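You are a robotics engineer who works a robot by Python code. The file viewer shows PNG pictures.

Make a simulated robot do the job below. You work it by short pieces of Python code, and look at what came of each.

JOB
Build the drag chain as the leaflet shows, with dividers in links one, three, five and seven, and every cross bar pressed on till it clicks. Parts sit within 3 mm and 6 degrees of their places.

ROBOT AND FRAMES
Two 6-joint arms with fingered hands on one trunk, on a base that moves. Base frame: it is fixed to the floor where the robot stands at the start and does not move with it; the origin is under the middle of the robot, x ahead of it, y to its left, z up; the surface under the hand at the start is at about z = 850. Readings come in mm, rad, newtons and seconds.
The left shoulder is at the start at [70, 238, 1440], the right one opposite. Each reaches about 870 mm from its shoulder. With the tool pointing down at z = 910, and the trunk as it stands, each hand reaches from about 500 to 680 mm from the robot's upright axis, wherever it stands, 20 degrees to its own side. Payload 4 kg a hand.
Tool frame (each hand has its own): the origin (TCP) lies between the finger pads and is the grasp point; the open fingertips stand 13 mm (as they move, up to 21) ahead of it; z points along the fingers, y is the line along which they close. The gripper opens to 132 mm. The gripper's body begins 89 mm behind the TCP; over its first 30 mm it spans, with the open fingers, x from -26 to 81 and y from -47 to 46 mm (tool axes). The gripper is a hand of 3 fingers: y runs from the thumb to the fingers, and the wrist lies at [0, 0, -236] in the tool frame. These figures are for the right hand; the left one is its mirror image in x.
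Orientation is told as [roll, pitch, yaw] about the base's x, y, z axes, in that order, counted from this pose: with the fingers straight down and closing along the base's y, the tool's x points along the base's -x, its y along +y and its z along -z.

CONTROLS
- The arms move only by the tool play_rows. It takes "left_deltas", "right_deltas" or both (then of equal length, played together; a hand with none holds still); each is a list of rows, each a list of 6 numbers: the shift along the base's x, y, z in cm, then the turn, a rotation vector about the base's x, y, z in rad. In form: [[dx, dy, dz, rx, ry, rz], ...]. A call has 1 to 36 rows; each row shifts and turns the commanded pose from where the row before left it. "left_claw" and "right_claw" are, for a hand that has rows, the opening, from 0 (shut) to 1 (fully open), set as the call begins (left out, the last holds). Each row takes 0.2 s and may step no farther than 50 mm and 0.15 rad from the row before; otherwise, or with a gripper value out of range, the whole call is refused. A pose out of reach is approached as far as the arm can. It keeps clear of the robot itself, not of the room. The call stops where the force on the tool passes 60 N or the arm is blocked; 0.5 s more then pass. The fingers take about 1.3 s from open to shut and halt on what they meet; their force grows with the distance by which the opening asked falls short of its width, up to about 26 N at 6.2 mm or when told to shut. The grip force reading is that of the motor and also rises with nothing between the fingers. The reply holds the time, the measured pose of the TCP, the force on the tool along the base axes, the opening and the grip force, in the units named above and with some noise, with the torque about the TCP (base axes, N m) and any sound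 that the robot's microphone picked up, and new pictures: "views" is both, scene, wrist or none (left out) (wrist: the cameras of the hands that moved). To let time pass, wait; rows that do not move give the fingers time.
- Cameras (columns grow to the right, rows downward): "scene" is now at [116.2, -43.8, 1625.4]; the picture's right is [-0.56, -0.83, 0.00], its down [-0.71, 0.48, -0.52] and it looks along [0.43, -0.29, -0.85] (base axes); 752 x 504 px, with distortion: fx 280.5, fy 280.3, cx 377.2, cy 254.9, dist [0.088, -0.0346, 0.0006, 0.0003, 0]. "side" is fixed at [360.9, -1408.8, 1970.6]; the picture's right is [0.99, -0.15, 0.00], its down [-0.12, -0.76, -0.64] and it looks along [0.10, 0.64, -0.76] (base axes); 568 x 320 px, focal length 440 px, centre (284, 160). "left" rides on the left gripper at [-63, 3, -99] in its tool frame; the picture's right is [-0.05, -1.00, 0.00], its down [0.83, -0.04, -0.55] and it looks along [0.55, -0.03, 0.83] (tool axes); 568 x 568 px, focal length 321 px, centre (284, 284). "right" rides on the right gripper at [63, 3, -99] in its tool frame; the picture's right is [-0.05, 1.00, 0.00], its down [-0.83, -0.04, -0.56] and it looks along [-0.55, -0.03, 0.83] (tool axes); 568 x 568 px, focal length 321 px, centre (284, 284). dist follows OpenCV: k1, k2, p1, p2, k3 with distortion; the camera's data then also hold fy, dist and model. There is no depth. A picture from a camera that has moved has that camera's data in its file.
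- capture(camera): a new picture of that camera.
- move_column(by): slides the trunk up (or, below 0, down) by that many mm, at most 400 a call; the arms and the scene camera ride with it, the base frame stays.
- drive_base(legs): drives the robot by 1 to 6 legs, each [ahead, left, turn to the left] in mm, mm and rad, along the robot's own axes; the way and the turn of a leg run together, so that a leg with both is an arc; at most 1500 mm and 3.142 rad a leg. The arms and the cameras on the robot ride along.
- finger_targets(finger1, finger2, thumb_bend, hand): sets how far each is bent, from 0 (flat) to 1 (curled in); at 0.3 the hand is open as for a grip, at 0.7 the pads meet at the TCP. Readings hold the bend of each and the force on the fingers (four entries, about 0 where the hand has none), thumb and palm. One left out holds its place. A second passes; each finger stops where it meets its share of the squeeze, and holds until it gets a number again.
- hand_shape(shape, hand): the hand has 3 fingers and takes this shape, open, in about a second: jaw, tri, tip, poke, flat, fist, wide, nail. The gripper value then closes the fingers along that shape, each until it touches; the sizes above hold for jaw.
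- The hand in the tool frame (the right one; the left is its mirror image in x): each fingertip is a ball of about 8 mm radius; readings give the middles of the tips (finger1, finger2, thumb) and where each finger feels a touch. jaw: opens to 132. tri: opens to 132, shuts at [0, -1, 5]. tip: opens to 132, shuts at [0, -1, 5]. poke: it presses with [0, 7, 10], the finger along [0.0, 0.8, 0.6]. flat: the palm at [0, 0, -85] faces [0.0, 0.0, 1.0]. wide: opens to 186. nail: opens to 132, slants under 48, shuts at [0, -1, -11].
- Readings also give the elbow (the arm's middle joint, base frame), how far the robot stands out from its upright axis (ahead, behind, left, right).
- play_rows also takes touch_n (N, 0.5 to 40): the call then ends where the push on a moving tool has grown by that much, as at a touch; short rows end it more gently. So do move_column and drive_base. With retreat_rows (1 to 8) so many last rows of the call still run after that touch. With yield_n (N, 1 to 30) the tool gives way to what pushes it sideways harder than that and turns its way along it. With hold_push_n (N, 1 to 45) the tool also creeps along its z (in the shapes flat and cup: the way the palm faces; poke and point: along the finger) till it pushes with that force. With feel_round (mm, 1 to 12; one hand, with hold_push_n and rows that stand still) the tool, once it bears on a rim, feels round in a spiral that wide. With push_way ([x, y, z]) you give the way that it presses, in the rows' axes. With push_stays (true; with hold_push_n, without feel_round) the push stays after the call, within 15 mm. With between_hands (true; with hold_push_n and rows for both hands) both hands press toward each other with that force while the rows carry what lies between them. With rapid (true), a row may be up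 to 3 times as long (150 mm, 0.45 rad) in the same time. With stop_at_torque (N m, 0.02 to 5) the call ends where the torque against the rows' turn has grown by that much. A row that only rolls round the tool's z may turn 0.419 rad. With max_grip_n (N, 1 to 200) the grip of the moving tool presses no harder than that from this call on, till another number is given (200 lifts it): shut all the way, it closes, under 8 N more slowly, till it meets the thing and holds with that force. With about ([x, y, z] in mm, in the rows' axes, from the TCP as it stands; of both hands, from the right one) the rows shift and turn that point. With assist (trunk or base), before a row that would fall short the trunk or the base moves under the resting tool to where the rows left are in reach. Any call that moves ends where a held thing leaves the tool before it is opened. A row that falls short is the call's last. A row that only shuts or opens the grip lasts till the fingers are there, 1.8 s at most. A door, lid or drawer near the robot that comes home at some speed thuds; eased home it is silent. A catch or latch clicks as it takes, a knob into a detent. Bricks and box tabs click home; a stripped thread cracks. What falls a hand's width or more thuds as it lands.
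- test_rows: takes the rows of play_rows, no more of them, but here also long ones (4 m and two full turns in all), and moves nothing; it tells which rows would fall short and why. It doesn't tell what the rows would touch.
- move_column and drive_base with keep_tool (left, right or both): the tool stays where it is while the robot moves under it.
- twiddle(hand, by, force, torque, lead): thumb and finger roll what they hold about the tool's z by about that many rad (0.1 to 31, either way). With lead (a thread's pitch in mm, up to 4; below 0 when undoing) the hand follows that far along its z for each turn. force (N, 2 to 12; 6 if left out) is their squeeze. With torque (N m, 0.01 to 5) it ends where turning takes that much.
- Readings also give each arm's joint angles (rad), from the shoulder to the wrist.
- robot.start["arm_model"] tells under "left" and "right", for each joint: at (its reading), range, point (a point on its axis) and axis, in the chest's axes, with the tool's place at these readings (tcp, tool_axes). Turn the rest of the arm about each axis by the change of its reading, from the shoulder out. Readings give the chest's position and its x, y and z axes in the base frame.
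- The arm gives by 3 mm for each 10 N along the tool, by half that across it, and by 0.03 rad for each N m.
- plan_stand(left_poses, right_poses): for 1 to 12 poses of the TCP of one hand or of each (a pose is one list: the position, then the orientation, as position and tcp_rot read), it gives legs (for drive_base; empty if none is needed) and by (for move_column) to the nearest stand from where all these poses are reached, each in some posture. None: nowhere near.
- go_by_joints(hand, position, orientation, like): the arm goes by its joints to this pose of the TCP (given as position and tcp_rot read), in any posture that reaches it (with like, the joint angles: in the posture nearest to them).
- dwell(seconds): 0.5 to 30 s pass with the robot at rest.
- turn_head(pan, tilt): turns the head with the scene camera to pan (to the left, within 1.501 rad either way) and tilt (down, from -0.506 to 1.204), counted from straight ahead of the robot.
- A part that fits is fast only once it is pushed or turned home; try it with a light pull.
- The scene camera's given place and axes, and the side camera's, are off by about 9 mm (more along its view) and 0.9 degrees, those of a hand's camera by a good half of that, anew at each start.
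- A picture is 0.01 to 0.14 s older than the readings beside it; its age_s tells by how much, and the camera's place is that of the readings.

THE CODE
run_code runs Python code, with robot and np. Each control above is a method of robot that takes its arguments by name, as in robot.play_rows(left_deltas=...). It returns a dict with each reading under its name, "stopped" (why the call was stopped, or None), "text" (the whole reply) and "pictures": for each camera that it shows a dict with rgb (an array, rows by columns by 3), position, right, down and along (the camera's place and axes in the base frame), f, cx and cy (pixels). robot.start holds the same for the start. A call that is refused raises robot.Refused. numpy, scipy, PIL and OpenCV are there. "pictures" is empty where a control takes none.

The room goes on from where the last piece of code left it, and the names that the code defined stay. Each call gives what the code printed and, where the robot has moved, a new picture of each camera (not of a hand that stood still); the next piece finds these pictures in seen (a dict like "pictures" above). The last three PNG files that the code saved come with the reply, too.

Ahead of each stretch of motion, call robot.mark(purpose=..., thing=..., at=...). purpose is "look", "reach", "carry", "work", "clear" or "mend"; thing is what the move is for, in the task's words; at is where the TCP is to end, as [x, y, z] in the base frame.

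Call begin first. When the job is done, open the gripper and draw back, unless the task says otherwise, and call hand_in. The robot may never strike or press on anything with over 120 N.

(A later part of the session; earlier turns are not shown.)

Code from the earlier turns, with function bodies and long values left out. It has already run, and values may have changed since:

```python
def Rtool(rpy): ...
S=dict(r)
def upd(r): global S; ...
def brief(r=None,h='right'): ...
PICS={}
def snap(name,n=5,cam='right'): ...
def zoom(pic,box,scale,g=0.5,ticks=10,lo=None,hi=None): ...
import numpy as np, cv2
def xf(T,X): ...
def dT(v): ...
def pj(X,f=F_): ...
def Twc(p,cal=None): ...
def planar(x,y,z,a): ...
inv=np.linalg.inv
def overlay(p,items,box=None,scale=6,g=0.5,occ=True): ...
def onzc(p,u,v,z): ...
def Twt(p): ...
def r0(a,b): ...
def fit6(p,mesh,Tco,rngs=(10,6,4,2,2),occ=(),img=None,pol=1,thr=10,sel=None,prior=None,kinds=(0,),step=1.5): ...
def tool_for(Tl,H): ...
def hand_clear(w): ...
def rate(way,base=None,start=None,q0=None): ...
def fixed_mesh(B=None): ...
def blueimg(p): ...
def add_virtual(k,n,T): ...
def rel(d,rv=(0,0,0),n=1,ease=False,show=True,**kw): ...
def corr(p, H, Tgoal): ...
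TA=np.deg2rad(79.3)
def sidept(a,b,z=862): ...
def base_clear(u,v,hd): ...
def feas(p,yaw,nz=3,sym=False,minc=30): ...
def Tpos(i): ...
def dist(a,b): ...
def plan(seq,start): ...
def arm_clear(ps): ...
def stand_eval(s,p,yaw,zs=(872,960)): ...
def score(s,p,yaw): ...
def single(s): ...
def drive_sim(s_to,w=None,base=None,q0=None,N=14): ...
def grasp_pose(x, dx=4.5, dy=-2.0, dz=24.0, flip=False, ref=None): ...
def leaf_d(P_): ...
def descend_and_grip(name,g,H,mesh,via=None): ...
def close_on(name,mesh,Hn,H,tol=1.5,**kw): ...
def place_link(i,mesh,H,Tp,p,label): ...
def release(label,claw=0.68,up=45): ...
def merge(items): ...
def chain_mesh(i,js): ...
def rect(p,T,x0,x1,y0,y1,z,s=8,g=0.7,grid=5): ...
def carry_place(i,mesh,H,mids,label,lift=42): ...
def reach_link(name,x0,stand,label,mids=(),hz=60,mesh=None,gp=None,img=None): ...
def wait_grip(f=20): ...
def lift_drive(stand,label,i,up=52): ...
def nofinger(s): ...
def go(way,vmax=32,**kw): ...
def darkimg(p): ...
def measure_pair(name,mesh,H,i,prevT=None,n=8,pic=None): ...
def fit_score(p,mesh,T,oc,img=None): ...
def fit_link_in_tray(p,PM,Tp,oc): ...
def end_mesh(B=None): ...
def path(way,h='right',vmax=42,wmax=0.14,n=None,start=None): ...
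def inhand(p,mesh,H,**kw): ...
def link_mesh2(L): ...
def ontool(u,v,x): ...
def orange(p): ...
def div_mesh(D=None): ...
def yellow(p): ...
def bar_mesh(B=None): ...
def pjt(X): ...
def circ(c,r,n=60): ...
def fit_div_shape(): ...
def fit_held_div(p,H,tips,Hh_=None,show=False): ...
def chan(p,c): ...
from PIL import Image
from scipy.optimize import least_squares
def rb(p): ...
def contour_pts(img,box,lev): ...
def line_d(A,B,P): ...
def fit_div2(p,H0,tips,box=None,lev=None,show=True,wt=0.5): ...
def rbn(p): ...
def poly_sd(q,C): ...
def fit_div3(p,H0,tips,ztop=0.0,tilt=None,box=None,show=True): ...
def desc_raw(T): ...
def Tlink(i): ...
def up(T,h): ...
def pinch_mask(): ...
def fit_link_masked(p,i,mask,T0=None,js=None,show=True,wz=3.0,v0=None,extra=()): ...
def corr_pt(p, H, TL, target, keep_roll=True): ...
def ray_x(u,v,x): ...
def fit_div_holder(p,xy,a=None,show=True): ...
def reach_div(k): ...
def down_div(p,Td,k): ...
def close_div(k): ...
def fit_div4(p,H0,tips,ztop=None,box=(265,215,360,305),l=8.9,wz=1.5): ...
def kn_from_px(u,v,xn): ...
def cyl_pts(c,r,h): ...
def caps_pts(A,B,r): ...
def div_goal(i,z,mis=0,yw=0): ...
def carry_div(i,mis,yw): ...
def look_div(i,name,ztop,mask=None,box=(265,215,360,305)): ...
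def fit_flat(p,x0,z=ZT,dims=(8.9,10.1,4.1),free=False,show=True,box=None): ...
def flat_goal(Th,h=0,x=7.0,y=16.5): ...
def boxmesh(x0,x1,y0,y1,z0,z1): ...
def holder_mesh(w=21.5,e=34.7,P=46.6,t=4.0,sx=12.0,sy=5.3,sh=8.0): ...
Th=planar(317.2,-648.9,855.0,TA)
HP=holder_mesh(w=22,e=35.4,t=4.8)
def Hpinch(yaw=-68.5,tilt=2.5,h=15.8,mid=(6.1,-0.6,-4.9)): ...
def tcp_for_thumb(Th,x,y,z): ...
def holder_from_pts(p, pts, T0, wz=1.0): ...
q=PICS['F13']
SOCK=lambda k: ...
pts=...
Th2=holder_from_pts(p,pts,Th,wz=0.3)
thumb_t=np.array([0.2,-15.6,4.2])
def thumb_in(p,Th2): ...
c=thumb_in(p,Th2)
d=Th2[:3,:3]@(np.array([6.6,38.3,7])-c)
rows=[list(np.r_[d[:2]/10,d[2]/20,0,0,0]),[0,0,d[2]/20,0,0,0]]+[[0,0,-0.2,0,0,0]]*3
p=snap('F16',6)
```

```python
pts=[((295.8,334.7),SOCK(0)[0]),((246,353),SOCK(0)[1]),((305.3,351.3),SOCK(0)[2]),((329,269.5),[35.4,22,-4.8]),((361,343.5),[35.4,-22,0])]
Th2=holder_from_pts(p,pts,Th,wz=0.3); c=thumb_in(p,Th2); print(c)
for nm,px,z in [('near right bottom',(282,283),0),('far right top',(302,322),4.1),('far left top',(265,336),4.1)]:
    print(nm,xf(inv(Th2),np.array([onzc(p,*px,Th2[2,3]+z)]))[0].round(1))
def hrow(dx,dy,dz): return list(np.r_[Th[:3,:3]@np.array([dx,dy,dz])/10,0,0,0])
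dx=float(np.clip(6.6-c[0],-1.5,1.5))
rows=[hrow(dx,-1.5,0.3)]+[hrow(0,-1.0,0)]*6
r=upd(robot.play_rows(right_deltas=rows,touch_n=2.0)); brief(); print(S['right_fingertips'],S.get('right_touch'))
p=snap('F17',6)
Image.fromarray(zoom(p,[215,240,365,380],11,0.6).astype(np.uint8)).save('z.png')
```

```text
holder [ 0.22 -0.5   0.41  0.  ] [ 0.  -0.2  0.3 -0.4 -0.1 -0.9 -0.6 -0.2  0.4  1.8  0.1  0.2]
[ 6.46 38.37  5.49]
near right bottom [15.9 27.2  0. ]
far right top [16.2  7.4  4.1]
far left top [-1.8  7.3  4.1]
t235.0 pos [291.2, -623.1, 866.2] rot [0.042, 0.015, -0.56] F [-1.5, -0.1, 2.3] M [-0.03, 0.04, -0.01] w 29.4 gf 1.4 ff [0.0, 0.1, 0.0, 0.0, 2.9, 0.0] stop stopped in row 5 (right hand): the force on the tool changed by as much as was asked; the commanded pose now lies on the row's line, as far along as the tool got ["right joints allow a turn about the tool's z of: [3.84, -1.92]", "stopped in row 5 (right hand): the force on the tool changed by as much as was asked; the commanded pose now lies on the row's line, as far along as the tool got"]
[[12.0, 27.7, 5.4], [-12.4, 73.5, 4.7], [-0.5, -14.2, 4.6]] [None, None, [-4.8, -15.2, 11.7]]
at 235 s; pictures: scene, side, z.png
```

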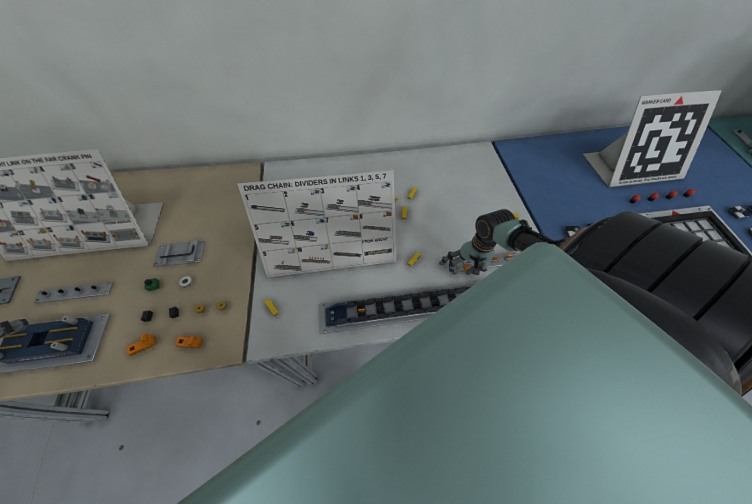

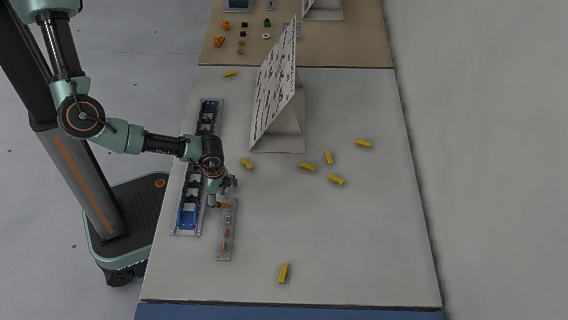

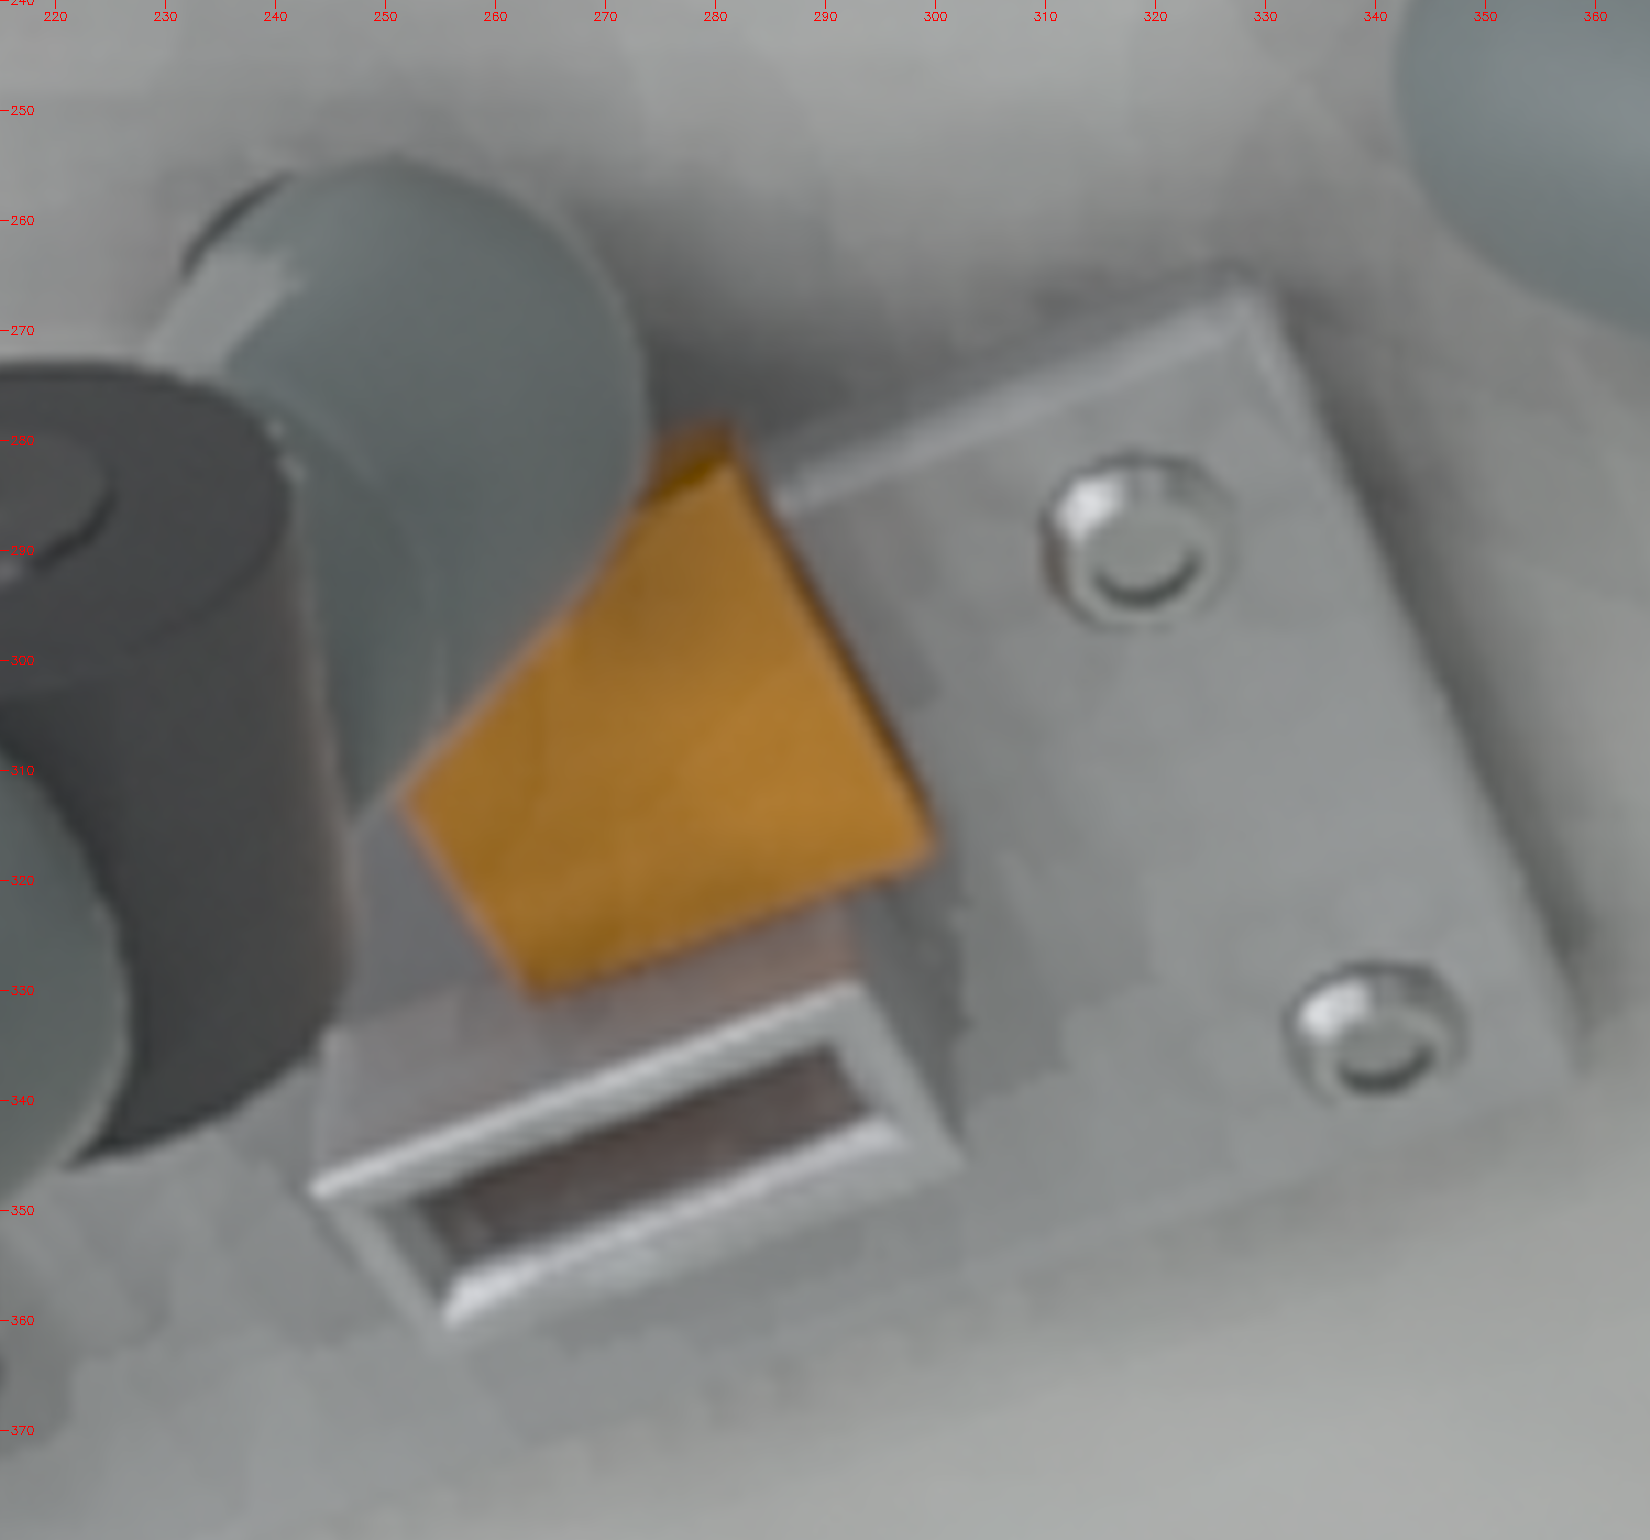

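```python
r=upd(robot.play_rows(right_deltas=[hrow(0,-0.6,1.1)])); brief(); print(S['right_fingertips'],S.get('right_touch'))
r=upd(robot.play_rows(right_deltas=[hrow(0,-0.8,0)]*6,touch_n=2.0)); brief(); print(S['right_fingertips'],S.get('right_touch'))
p=snap('F18',6)
Image.fromarray(zoom(p,[215,240,365,380],11,0.6).astype(np.uint8)).save('z.png')
```

```text
t235.7 pos [293.4, -622.6, 867.2] rot [0.046, 0.017, -0.562] F [-2.1, -0.3, 0.2] M [0.02, 0.03, -0.04] w 30.4 gf 0.1 ff [0.1, 0.1, 0.0, 0.0, 1.5, 0.1] stop None ["right joints allow a turn about the tool's z of: [3.84, -1.92]"]
[[12.0, 27.7, 5.4], [-12.1, 75.9, 4.4], [0.5, -16.3, 3.9]] [None, None, [-7.2, -13.4, 5.7]]
t237.4 pos [294.6, -624.3, 867.6] rot [0.04, 0.016, -0.561] F [-4.1, -2.5, 4.3] M [-0.08, 0.06, -0.05] w 28.2 gf 2.7 ff [0.0, 0.0, 0.1, 0.0, 5.5, 0.0] stop stopped in row 5 (right hand): the force on the tool changed by as much as was asked; the commanded pose now lies on the row's line, as far along as the tool got ["right joints allow a turn about the tool's z of: [3.84, -1.92]", "stopped in row 5 (right hand): the force on the tool changed by as much as was asked; the commanded pose now lies on the row's line, as far along as the tool got"]
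[[12.0, 27.7, 5.4], [-12.1, 75.9, 4.4], [-0.8, -13.9, 4.7]] [None, None, [-5.1, -12.3, 10.9]]
at 237 s; pictures: scene, side, z.png
```

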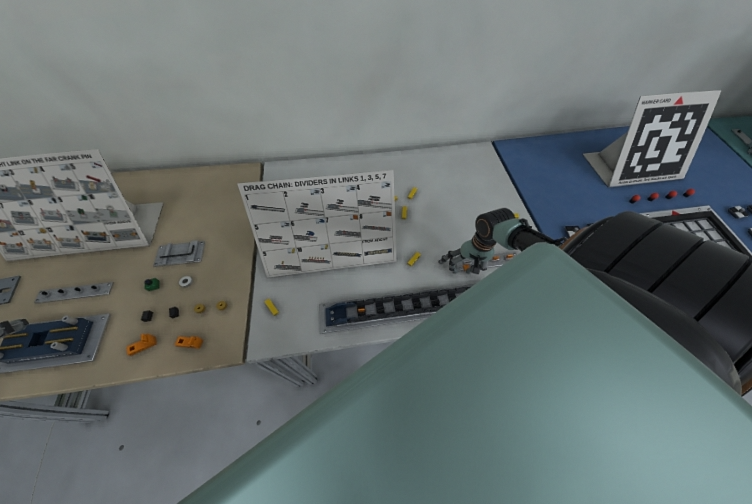

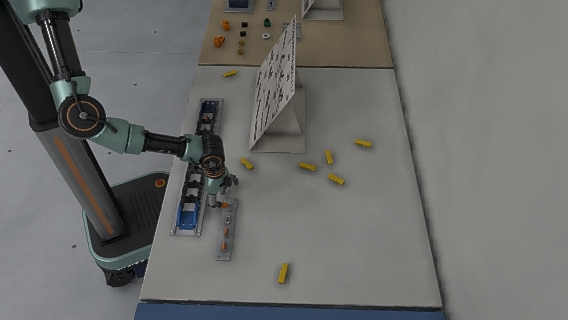

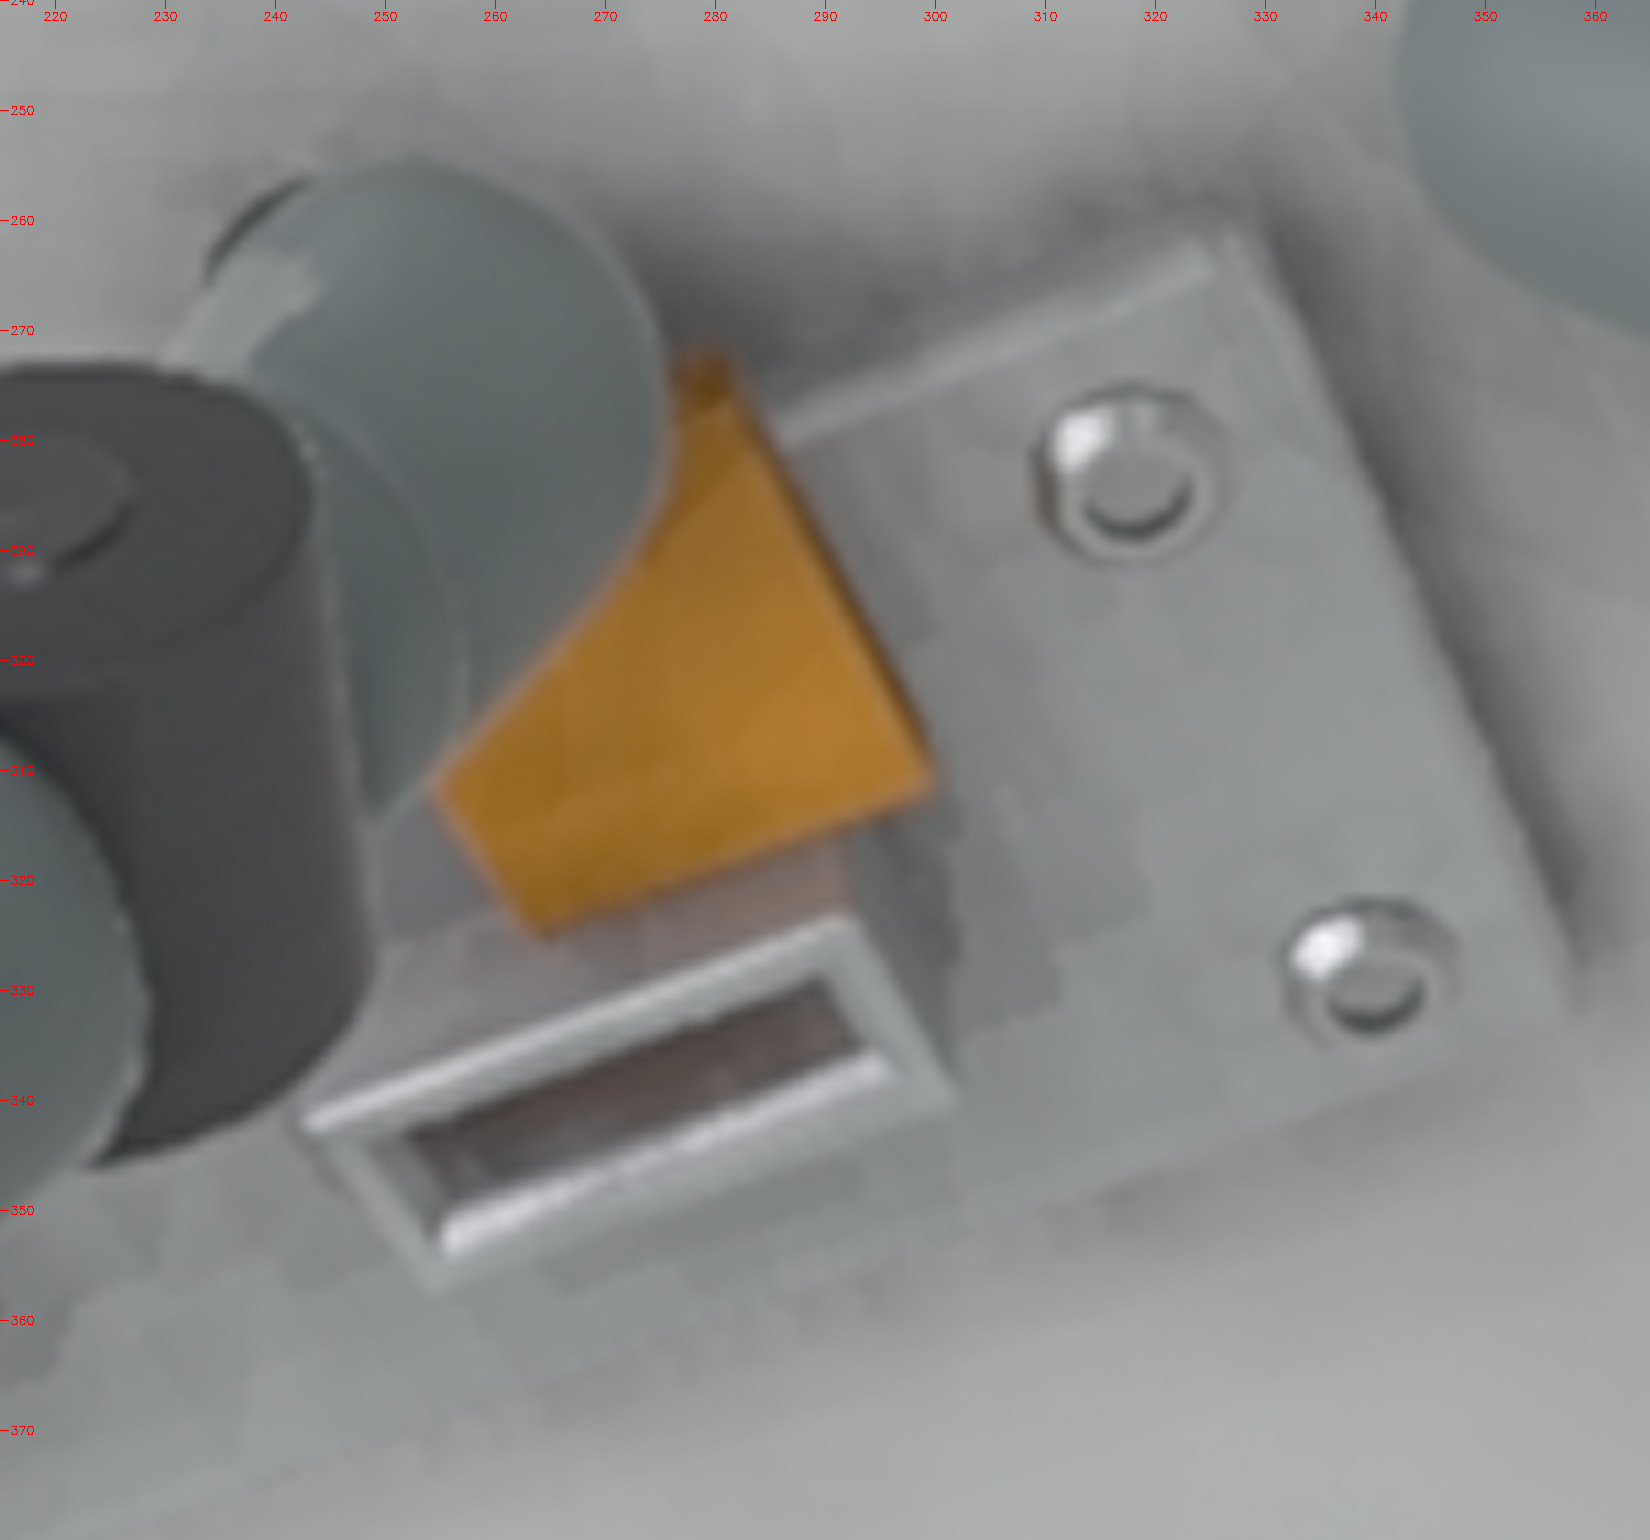

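```python
def hway(deg): return list(Th[:3,:3]@np.array([0,-np.cos(np.deg2rad(deg)),-np.sin(np.deg2rad(deg))]))
P0=np.array(S['right_position'])
rows=[hrow(0,0.4,1.2),hrow(0,0.2,1.2)]+[hrow(0,0,1.3)]*3+[hrow(0,-0.2,1.3)]*3
r=upd(robot.play_rows(right_deltas=rows,hold_push_n=2.5,push_way=hway(5))); brief(); print(S['right_fingertips'],S.get('right_touch'))
print(Th[:3,:3].T@(np.array(S['right_position'])-P0))
p=snap('F19',6)
Image.fromarray(zoom(p,[215,230,365,370],11,0.6).astype(np.uint8)).save('z.png')
```

```text
t239.6 pos [296.3, -623.3, 878.7] rot [0.04, 0.016, -0.563] F [-3.7, 0.3, 0.5] M [0.03, 0.08, -0.07] w 30.4 gf 1.2 ff [0.0, 0.0, 0.0, 0.0, 3.5, 0.0] stop None ["right joints allow a turn about the tool's z of: [3.84, -1.92]"]
[[12.0, 27.7, 5.4], [-12.1, 75.9, 4.4], [-0.1, -16.6, 1.9]] [None, None, [-4.5, -16.7, 12.4]]
[ 1.3  -1.48 11.1 ]
at 242 s; pictures: scene, right, side, z.png
```

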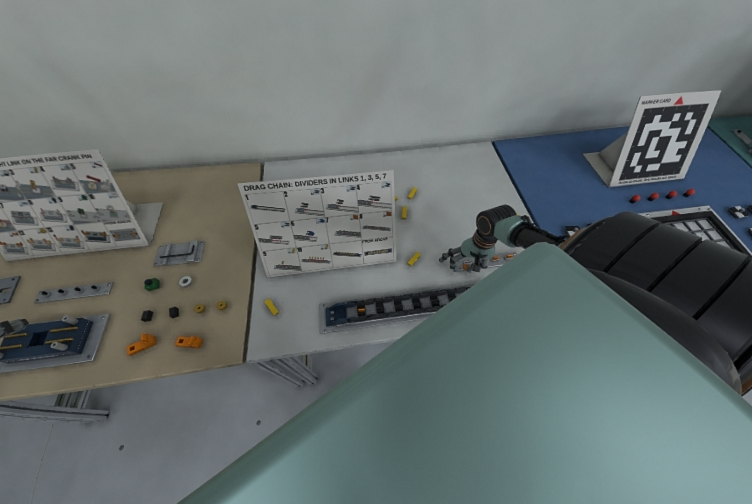

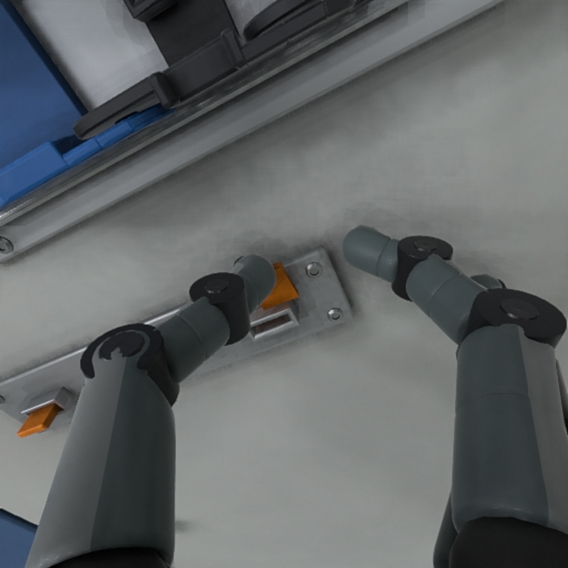

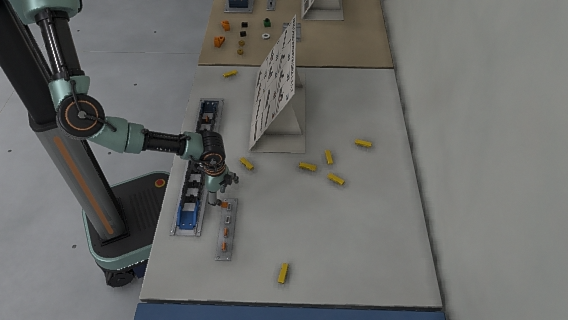

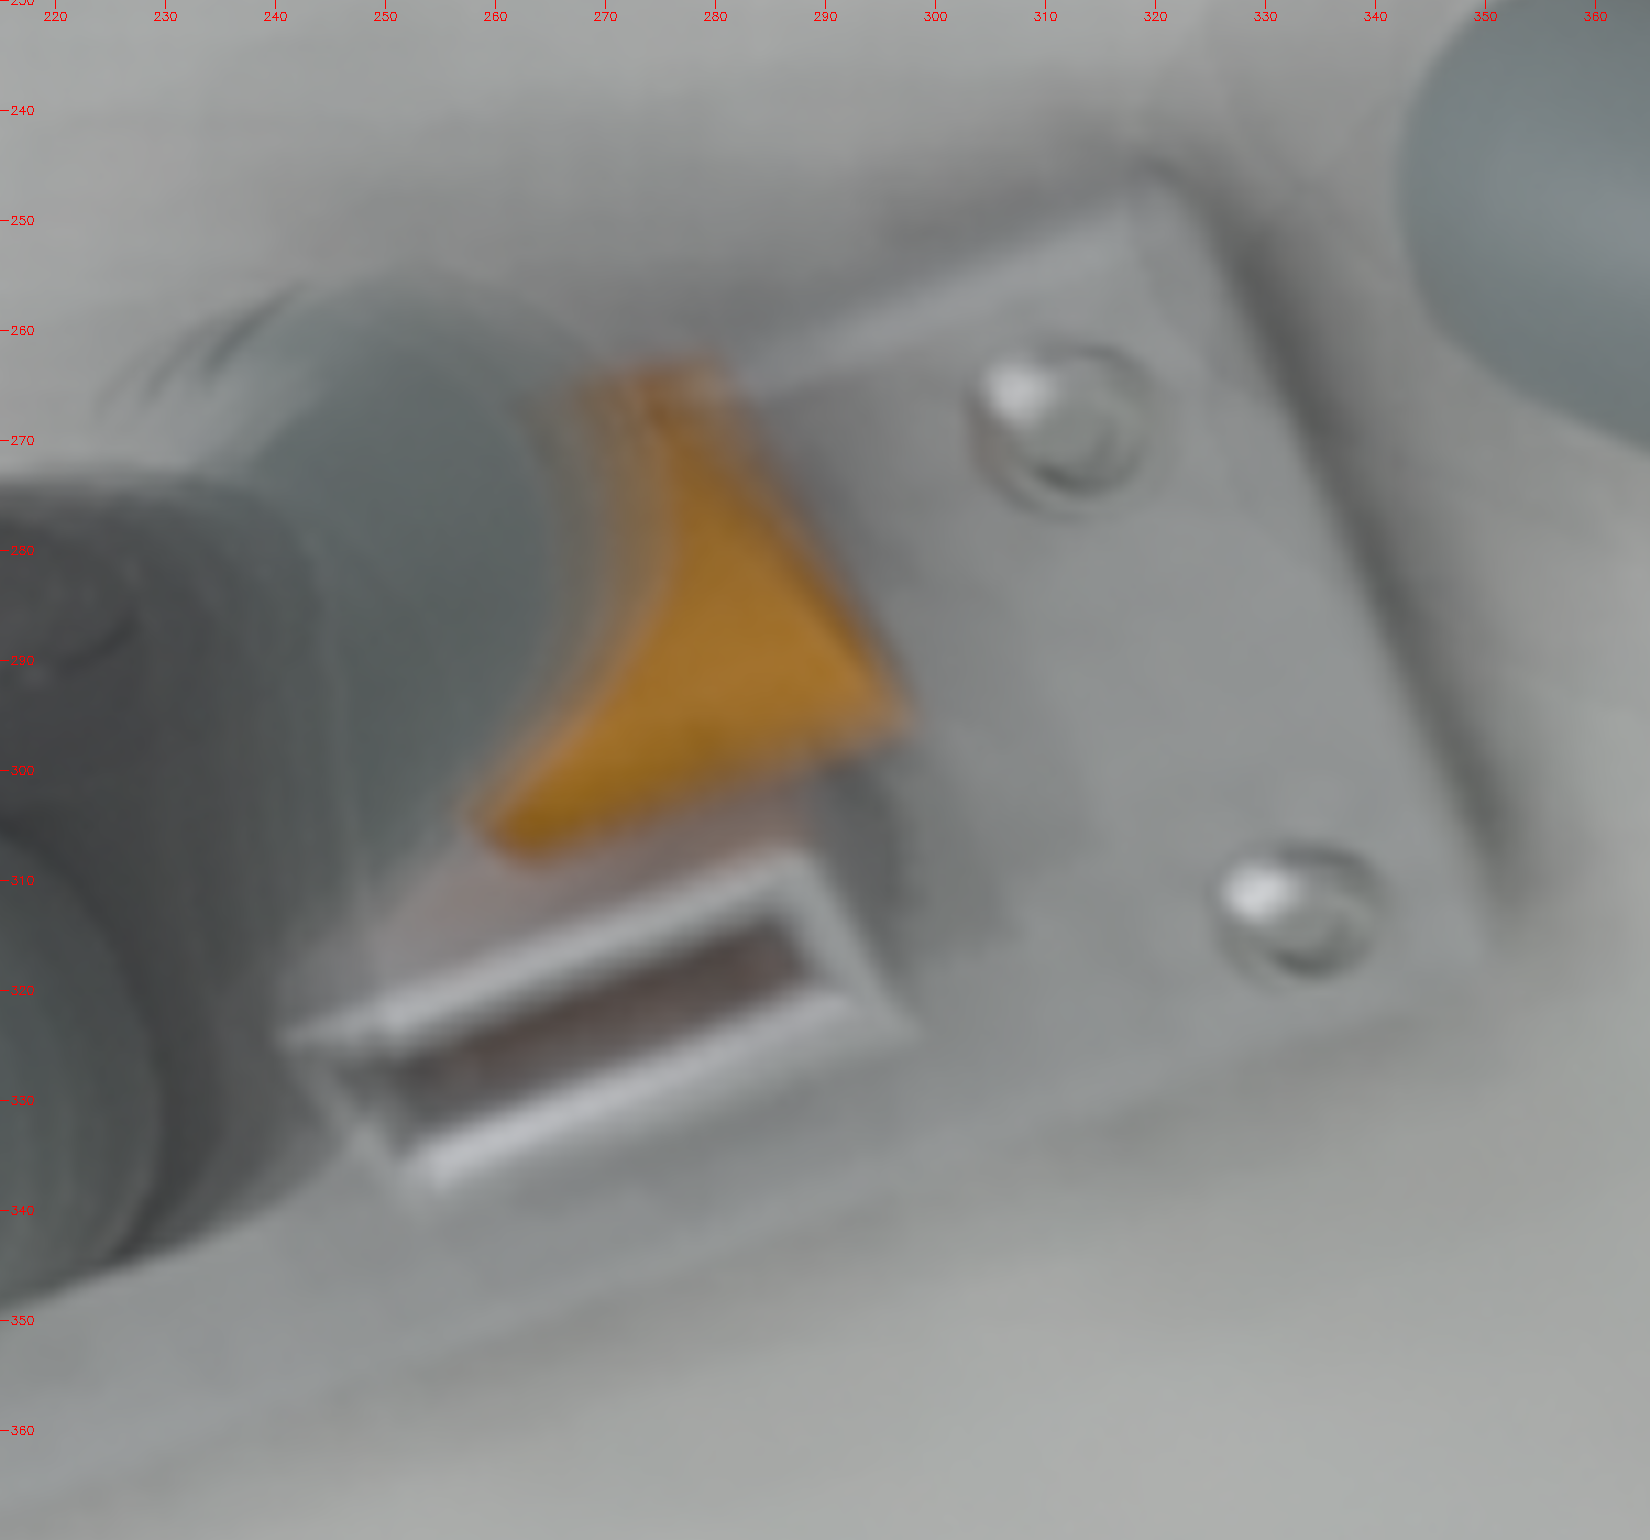

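```python
ims=[]
for i in range(3):
    r=robot.capture(camera='right'); q=r['pictures']['right']
    print({k:r[k] for k in ('clock','right_position','right_force','right_fingertips','right_touch','right_bend','right_finger forces') if k in r})
    ims.append(zoom(q,[225,240,320,345],6.5,0.6))
Image.fromarray(np.hstack(ims).astype(np.uint8)).save('z.png')
```

```text
{}
{}
{}
at 242 s; pictures: z.png
```

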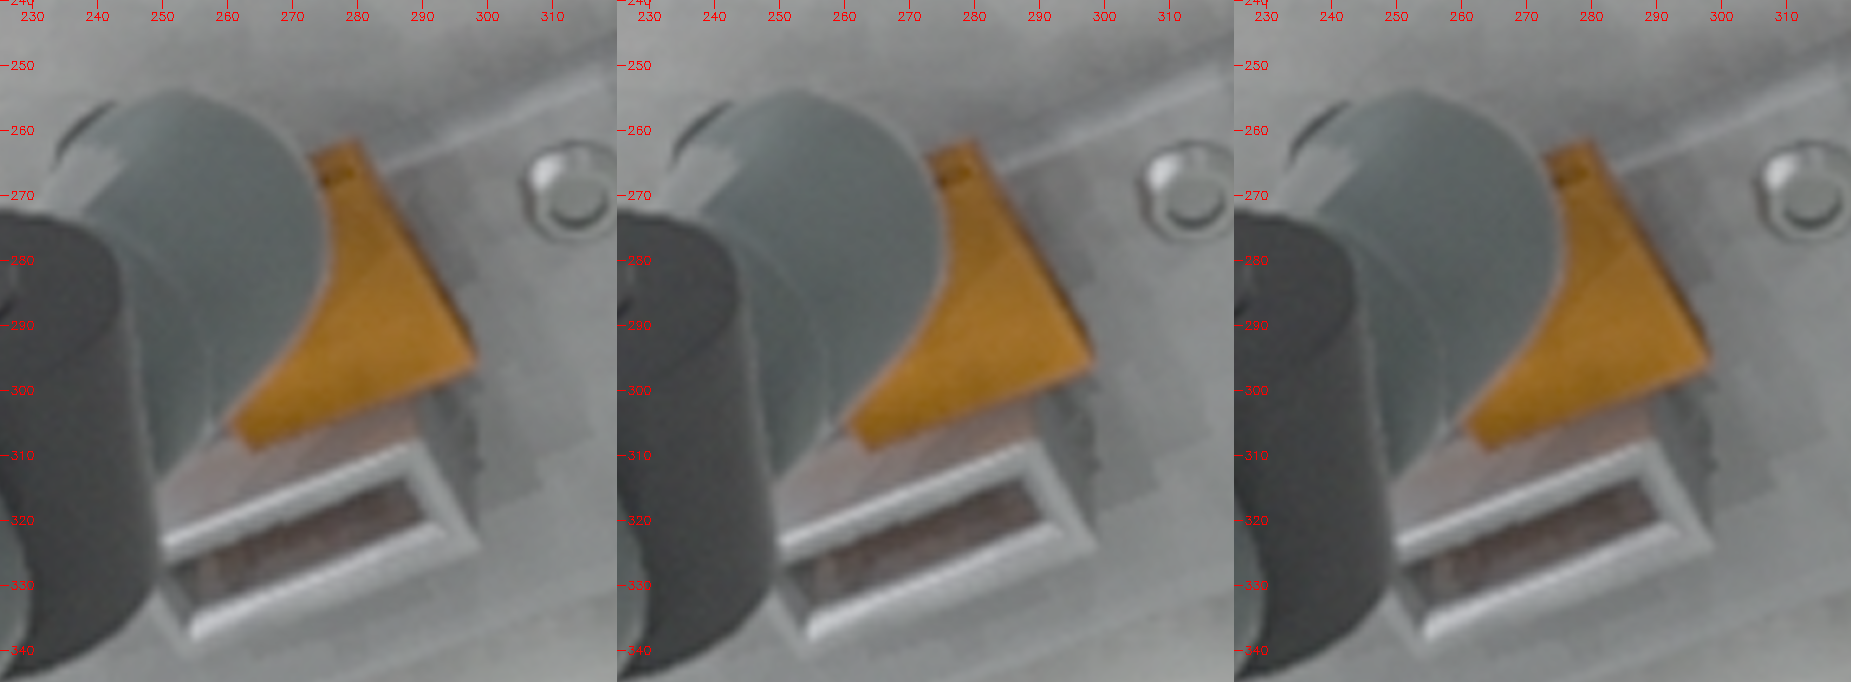

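```python
p=snap('F20',4)
pts=[((289,307.3),SOCK(0)[0]),((299,324.5),SOCK(0)[2]),((254.5,338.5),[-9.8,-3.4,8]),((313.5,270.3),[28,14.5,1.5]),((334.5,313),[28,-14.5,1.5])]
Th2=holder_from_pts(p,pts,Th,wz=0.3); print(thumb_in(p,Th2))
def tilted(x,th,gap=0,yaw=0,zf=0):
    # origin: far bottom edge; plate's z axis (its height) points to the thumb, rising by th
    return planar(x,5.3+gap+4.1*np.sin(th),zf,yaw)@dT([0,0,0,th-np.pi/2,0,0])@planar(0,-2.05,0,0)
DM2=boxmesh(-9,9,-2.05,2.05,0,20)
ims=[overlay(p,[(DM2,Th2@tilted(8.2,np.deg2rad(a)))],box=[235,240,315,330],scale=7.5) for a in (0,12,24)]
Image.fromarray(np.hstack(ims).astype(np.uint8)).save('z.png')
```

```text
holder [1.16 0.74 3.34 0.  ] [ 0.2 -0.3 -0.4 -1.1  0.2 -2.1 -0.6 -0.1  0.7  3.6  1.   0.7]
[ 5.82 30.75 15.73]
at 242 s; pictures: z.png
```

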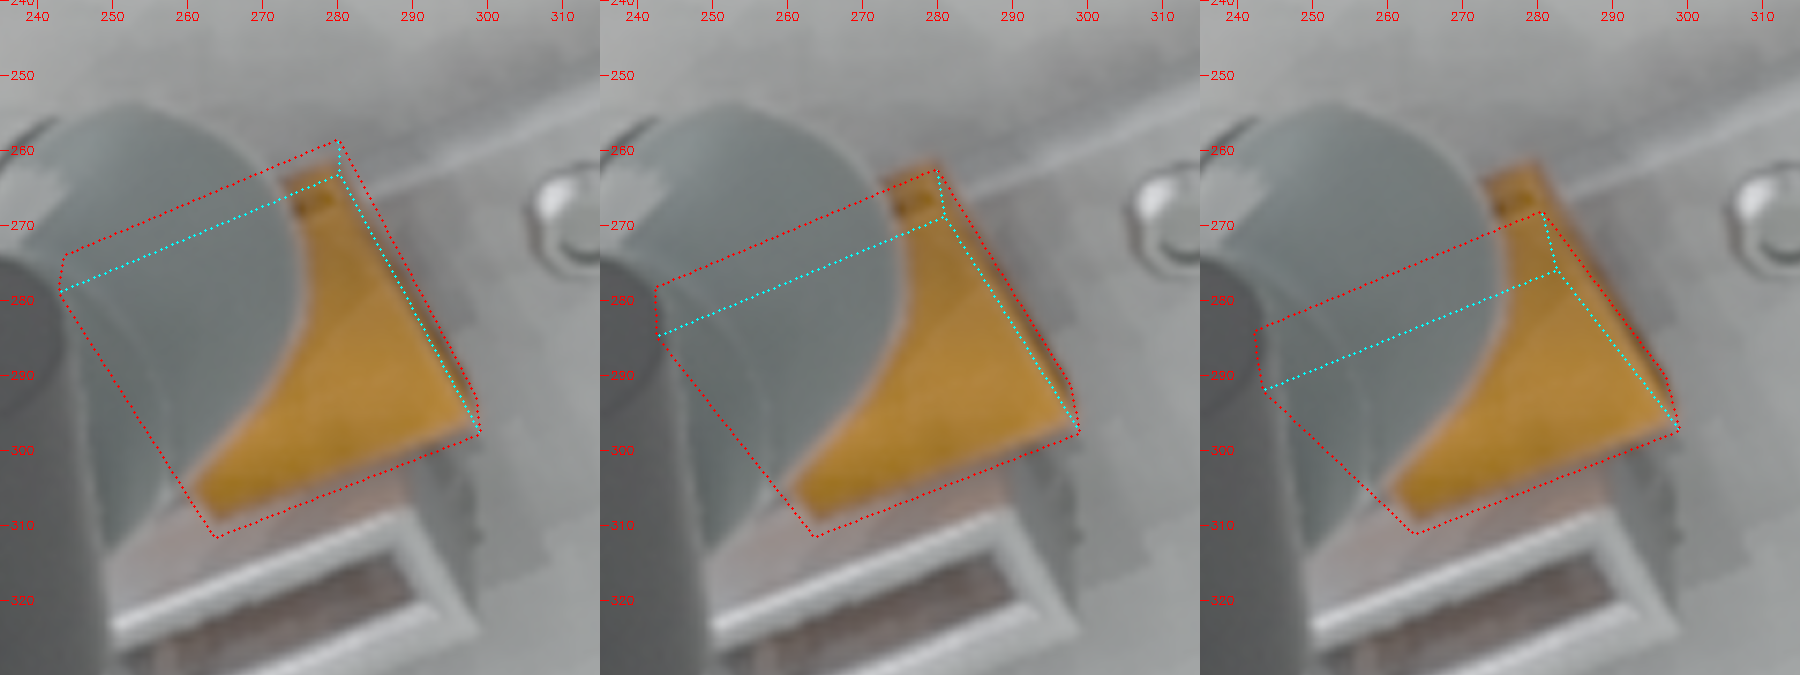

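```python
def Q_(th): th=np.deg2rad(th); return np.array([2.1*np.sin(th)+20*np.cos(th),20*np.sin(th)+2*np.cos(th)])
def arc_rows(t0,t1,n):
    q=np.array([Q_(t) for t in np.linspace(t0,t1,n+1)]); return [hrow(0,a,b) for a,b in np.diff(q,axis=0)]
P1=np.array(S['right_position'])
r=upd(robot.play_rows(right_deltas=arc_rows(15,51,9),hold_push_n=3.0,push_way=hway(30))); brief(); print(S['right_fingertips'],S.get('right_touch'))
print(Th[:3,:3].T@(np.array(S['right_position'])-P1),Q_(51)-Q_(15))
p=snap('F21',1)
Image.fromarray(zoom(p,[215,210,345,340],10,0.6).astype(np.uint8)).save('z.png')
```

```text
t243.7 pos [302.5, -624.4, 886.1] rot [0.042, 0.013, -0.563] F [0.1, 0.2, 0.1] M [-0.01, 0.01, 0.0] w 30.4 gf 0.0 ff [0.0, 0.0, 0.0, 0.0, 0.1, 0.0] stop None ["right joints allow a turn about the tool's z of: [3.84, -1.92]"]
[[12.0, 27.7, 5.4], [-12.1, 75.9, 4.4], [0.0, -16.7, 4.0]] None
[ 0.07 -6.3   7.4 ] [-5.64  9.69]
at 244 s; pictures: scene, right, side, z.png
```

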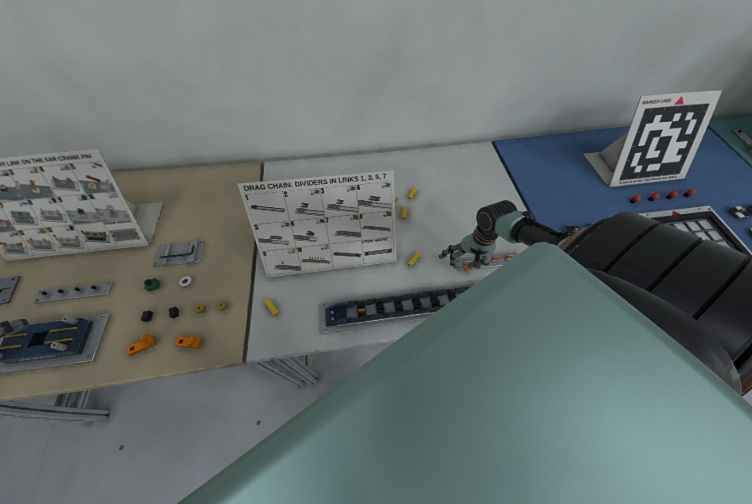

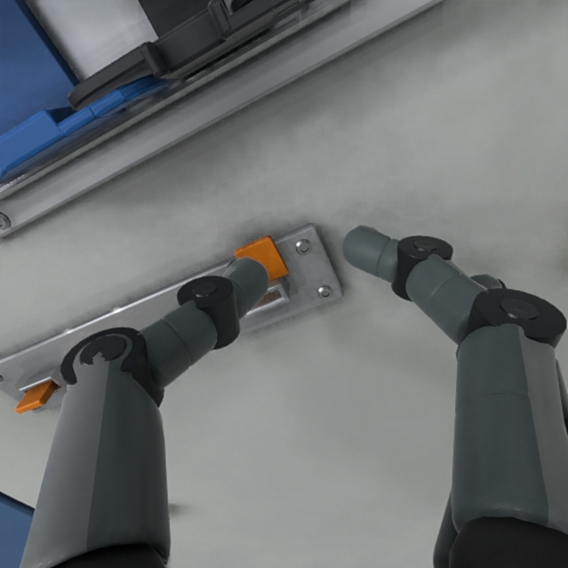

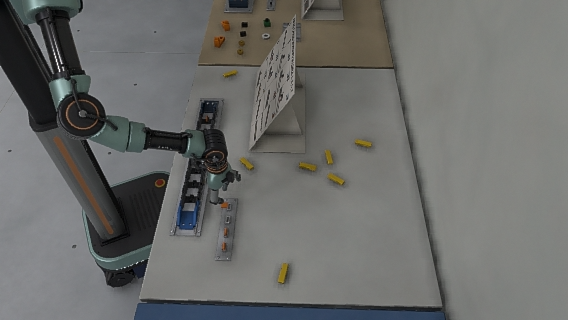

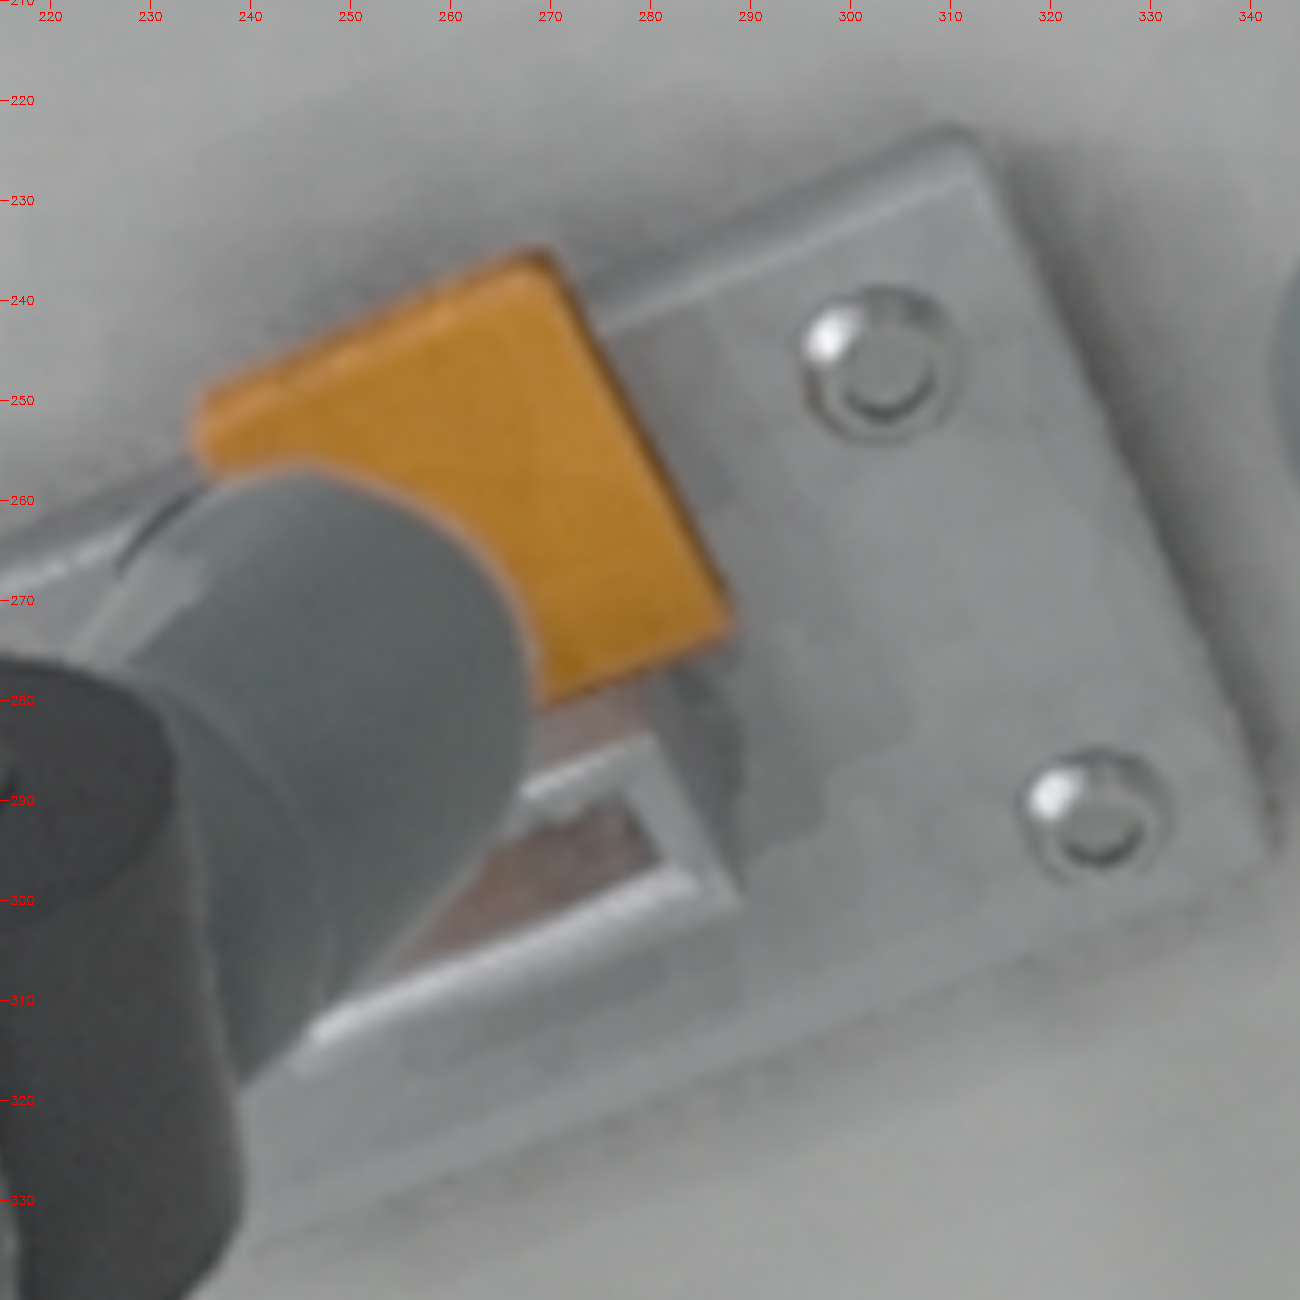

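```python
robot.mark(purpose='mend',thing='fallen divider',at=list(xf(Th,np.array([[7.2,-14,9]]))[0]))
yw=TA-np.pi; Rt=Rtool([0,0,yw])
c=xf(Th,np.array([[7.2,37,13]]))[0]-Rt@np.array([0,-48.5,4.5]); print(c,yw)
p0=np.r_[S['right_position'],S['right_tcp_rot']]
way=[np.r_[(p0[:2]+c[:2])/2,889,0.02,0.01,(p0[5]+yw)/2],np.r_[c[:2],884,0,0,yw]]
print(rate(way))
go(way,claw=0.6,check=True)
print(S['right_fingertips'],S['right_bend'],S['right_shape'])
p=snap('F22',4)
Image.fromarray(overlay(p,[(HP,Th)],box=[110,170,310,350],scale=8).astype(np.uint8)).save('z.png')
```

```text
[ 329.84 -643.96  872.5 ] -1.7575465567582897
Traceback (most recent call last):
  File "code133", line 6, in <module>
    print(rate(way))
          ~~~~^^^^^
  File "code24", line 16, in rate
    return dict(n=len(rows),err=o[:,7].max().round(1),q1=o[:,0].min().round(2),q2=(o[:,1].min().round(2),o[:,1].max().round(2)),q4=(o[:,3].min().round(2),o[:,3].max().round(2)),q6=o[:,5].min().round(2),q7=(o[:,6].min().round(2),o[:,6].max().round(2)),arm=int(o[:,8].min()),hand=int(min(hand_clear(w) for w in Q)))
                                                                                                                                                                                                                                                                                          ~~~^^^^^^^^^^^^^^^^^^^^^^^^^^
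  File "code24", line 16, in <genexpr>
    return dict(n=len(rows),err=o[:,7].max().round(1),q1=o[:,0].min().round(2),q2=(o[:,1].min().round(2),o[:,1].max().round(2)),q4=(o[:,3].min().round(2),o[:,3].max().round(2)),q6=o[:,5].min().round(2),q7=(o[:,6].min().round(2),o[:,6].max().round(2)),arm=int(o[:,8].min()),hand=int(min(hand_clear(w) for w in Q)))
                                                                                                                                                                                                                                                                                              ~~~~~~~~~~^^^
  File "code24", line 13, in hand_clear
    return (leaf_d(HP[:,:3]@Rtool(w[3:]).T+w[:3])-HP[:,3]).min()
                   ~~^^^^^^
TypeError: 'Mesh' object is not subscriptable
at 244 s; pictures: none, as the robot has not moved
```

```python
HOLD=HP
HP=np.array([[0,75,3,14],[0,-75,3,10],[0,65,-45,26],[0,-65,-45,16],[0,0,0,20],[0,0,-105,52],[55,25,-105,30],[55,-25,-105,30],[63,3,-110,32],[0,0,-160,52],[0,0,-236,58]],float)
print(rate(way))
go(way,claw=0.6,check=True)
print(S['right_fingertips'],S['right_bend'],S['right_shape'])
p=snap('F22',4)
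Image.fromarray(overlay(p,[(HOLD,Th)],box=[110,170,310,350],scale=8).astype(np.uint8)).save('z.png')
```

```text
{'n': 11, 'err': 0.2, 'q1': -0.28, 'q2': (0.78, 0.82), 'q4': (1.19, 1.34), 'q6': -1.17, 'q7': (-0.94, 0.18), 'arm': 226, 'hand': 128}
t246.3 pos [331.7, -644.4, 884.1] rot [0.001, 0.003, -1.752] F [-0.7, 0.3, -0.1] M [0.0, -0.02, -0.01] w 78.6 gf 0.0 ff [0.0, 0.0, 0.1, 0.1, 0.0, 0.0] stop None ["right joints allow a turn about the tool's z of: [2.793, -3.142]"]
[[10.9, 46.7, 5.5], [-12.2, 47.7, 4.9], [0.0, -49.1, 3.9]] [0.46, 0.46, 0.46] nail
at 246 s; pictures: scene, right, side, z.png
```

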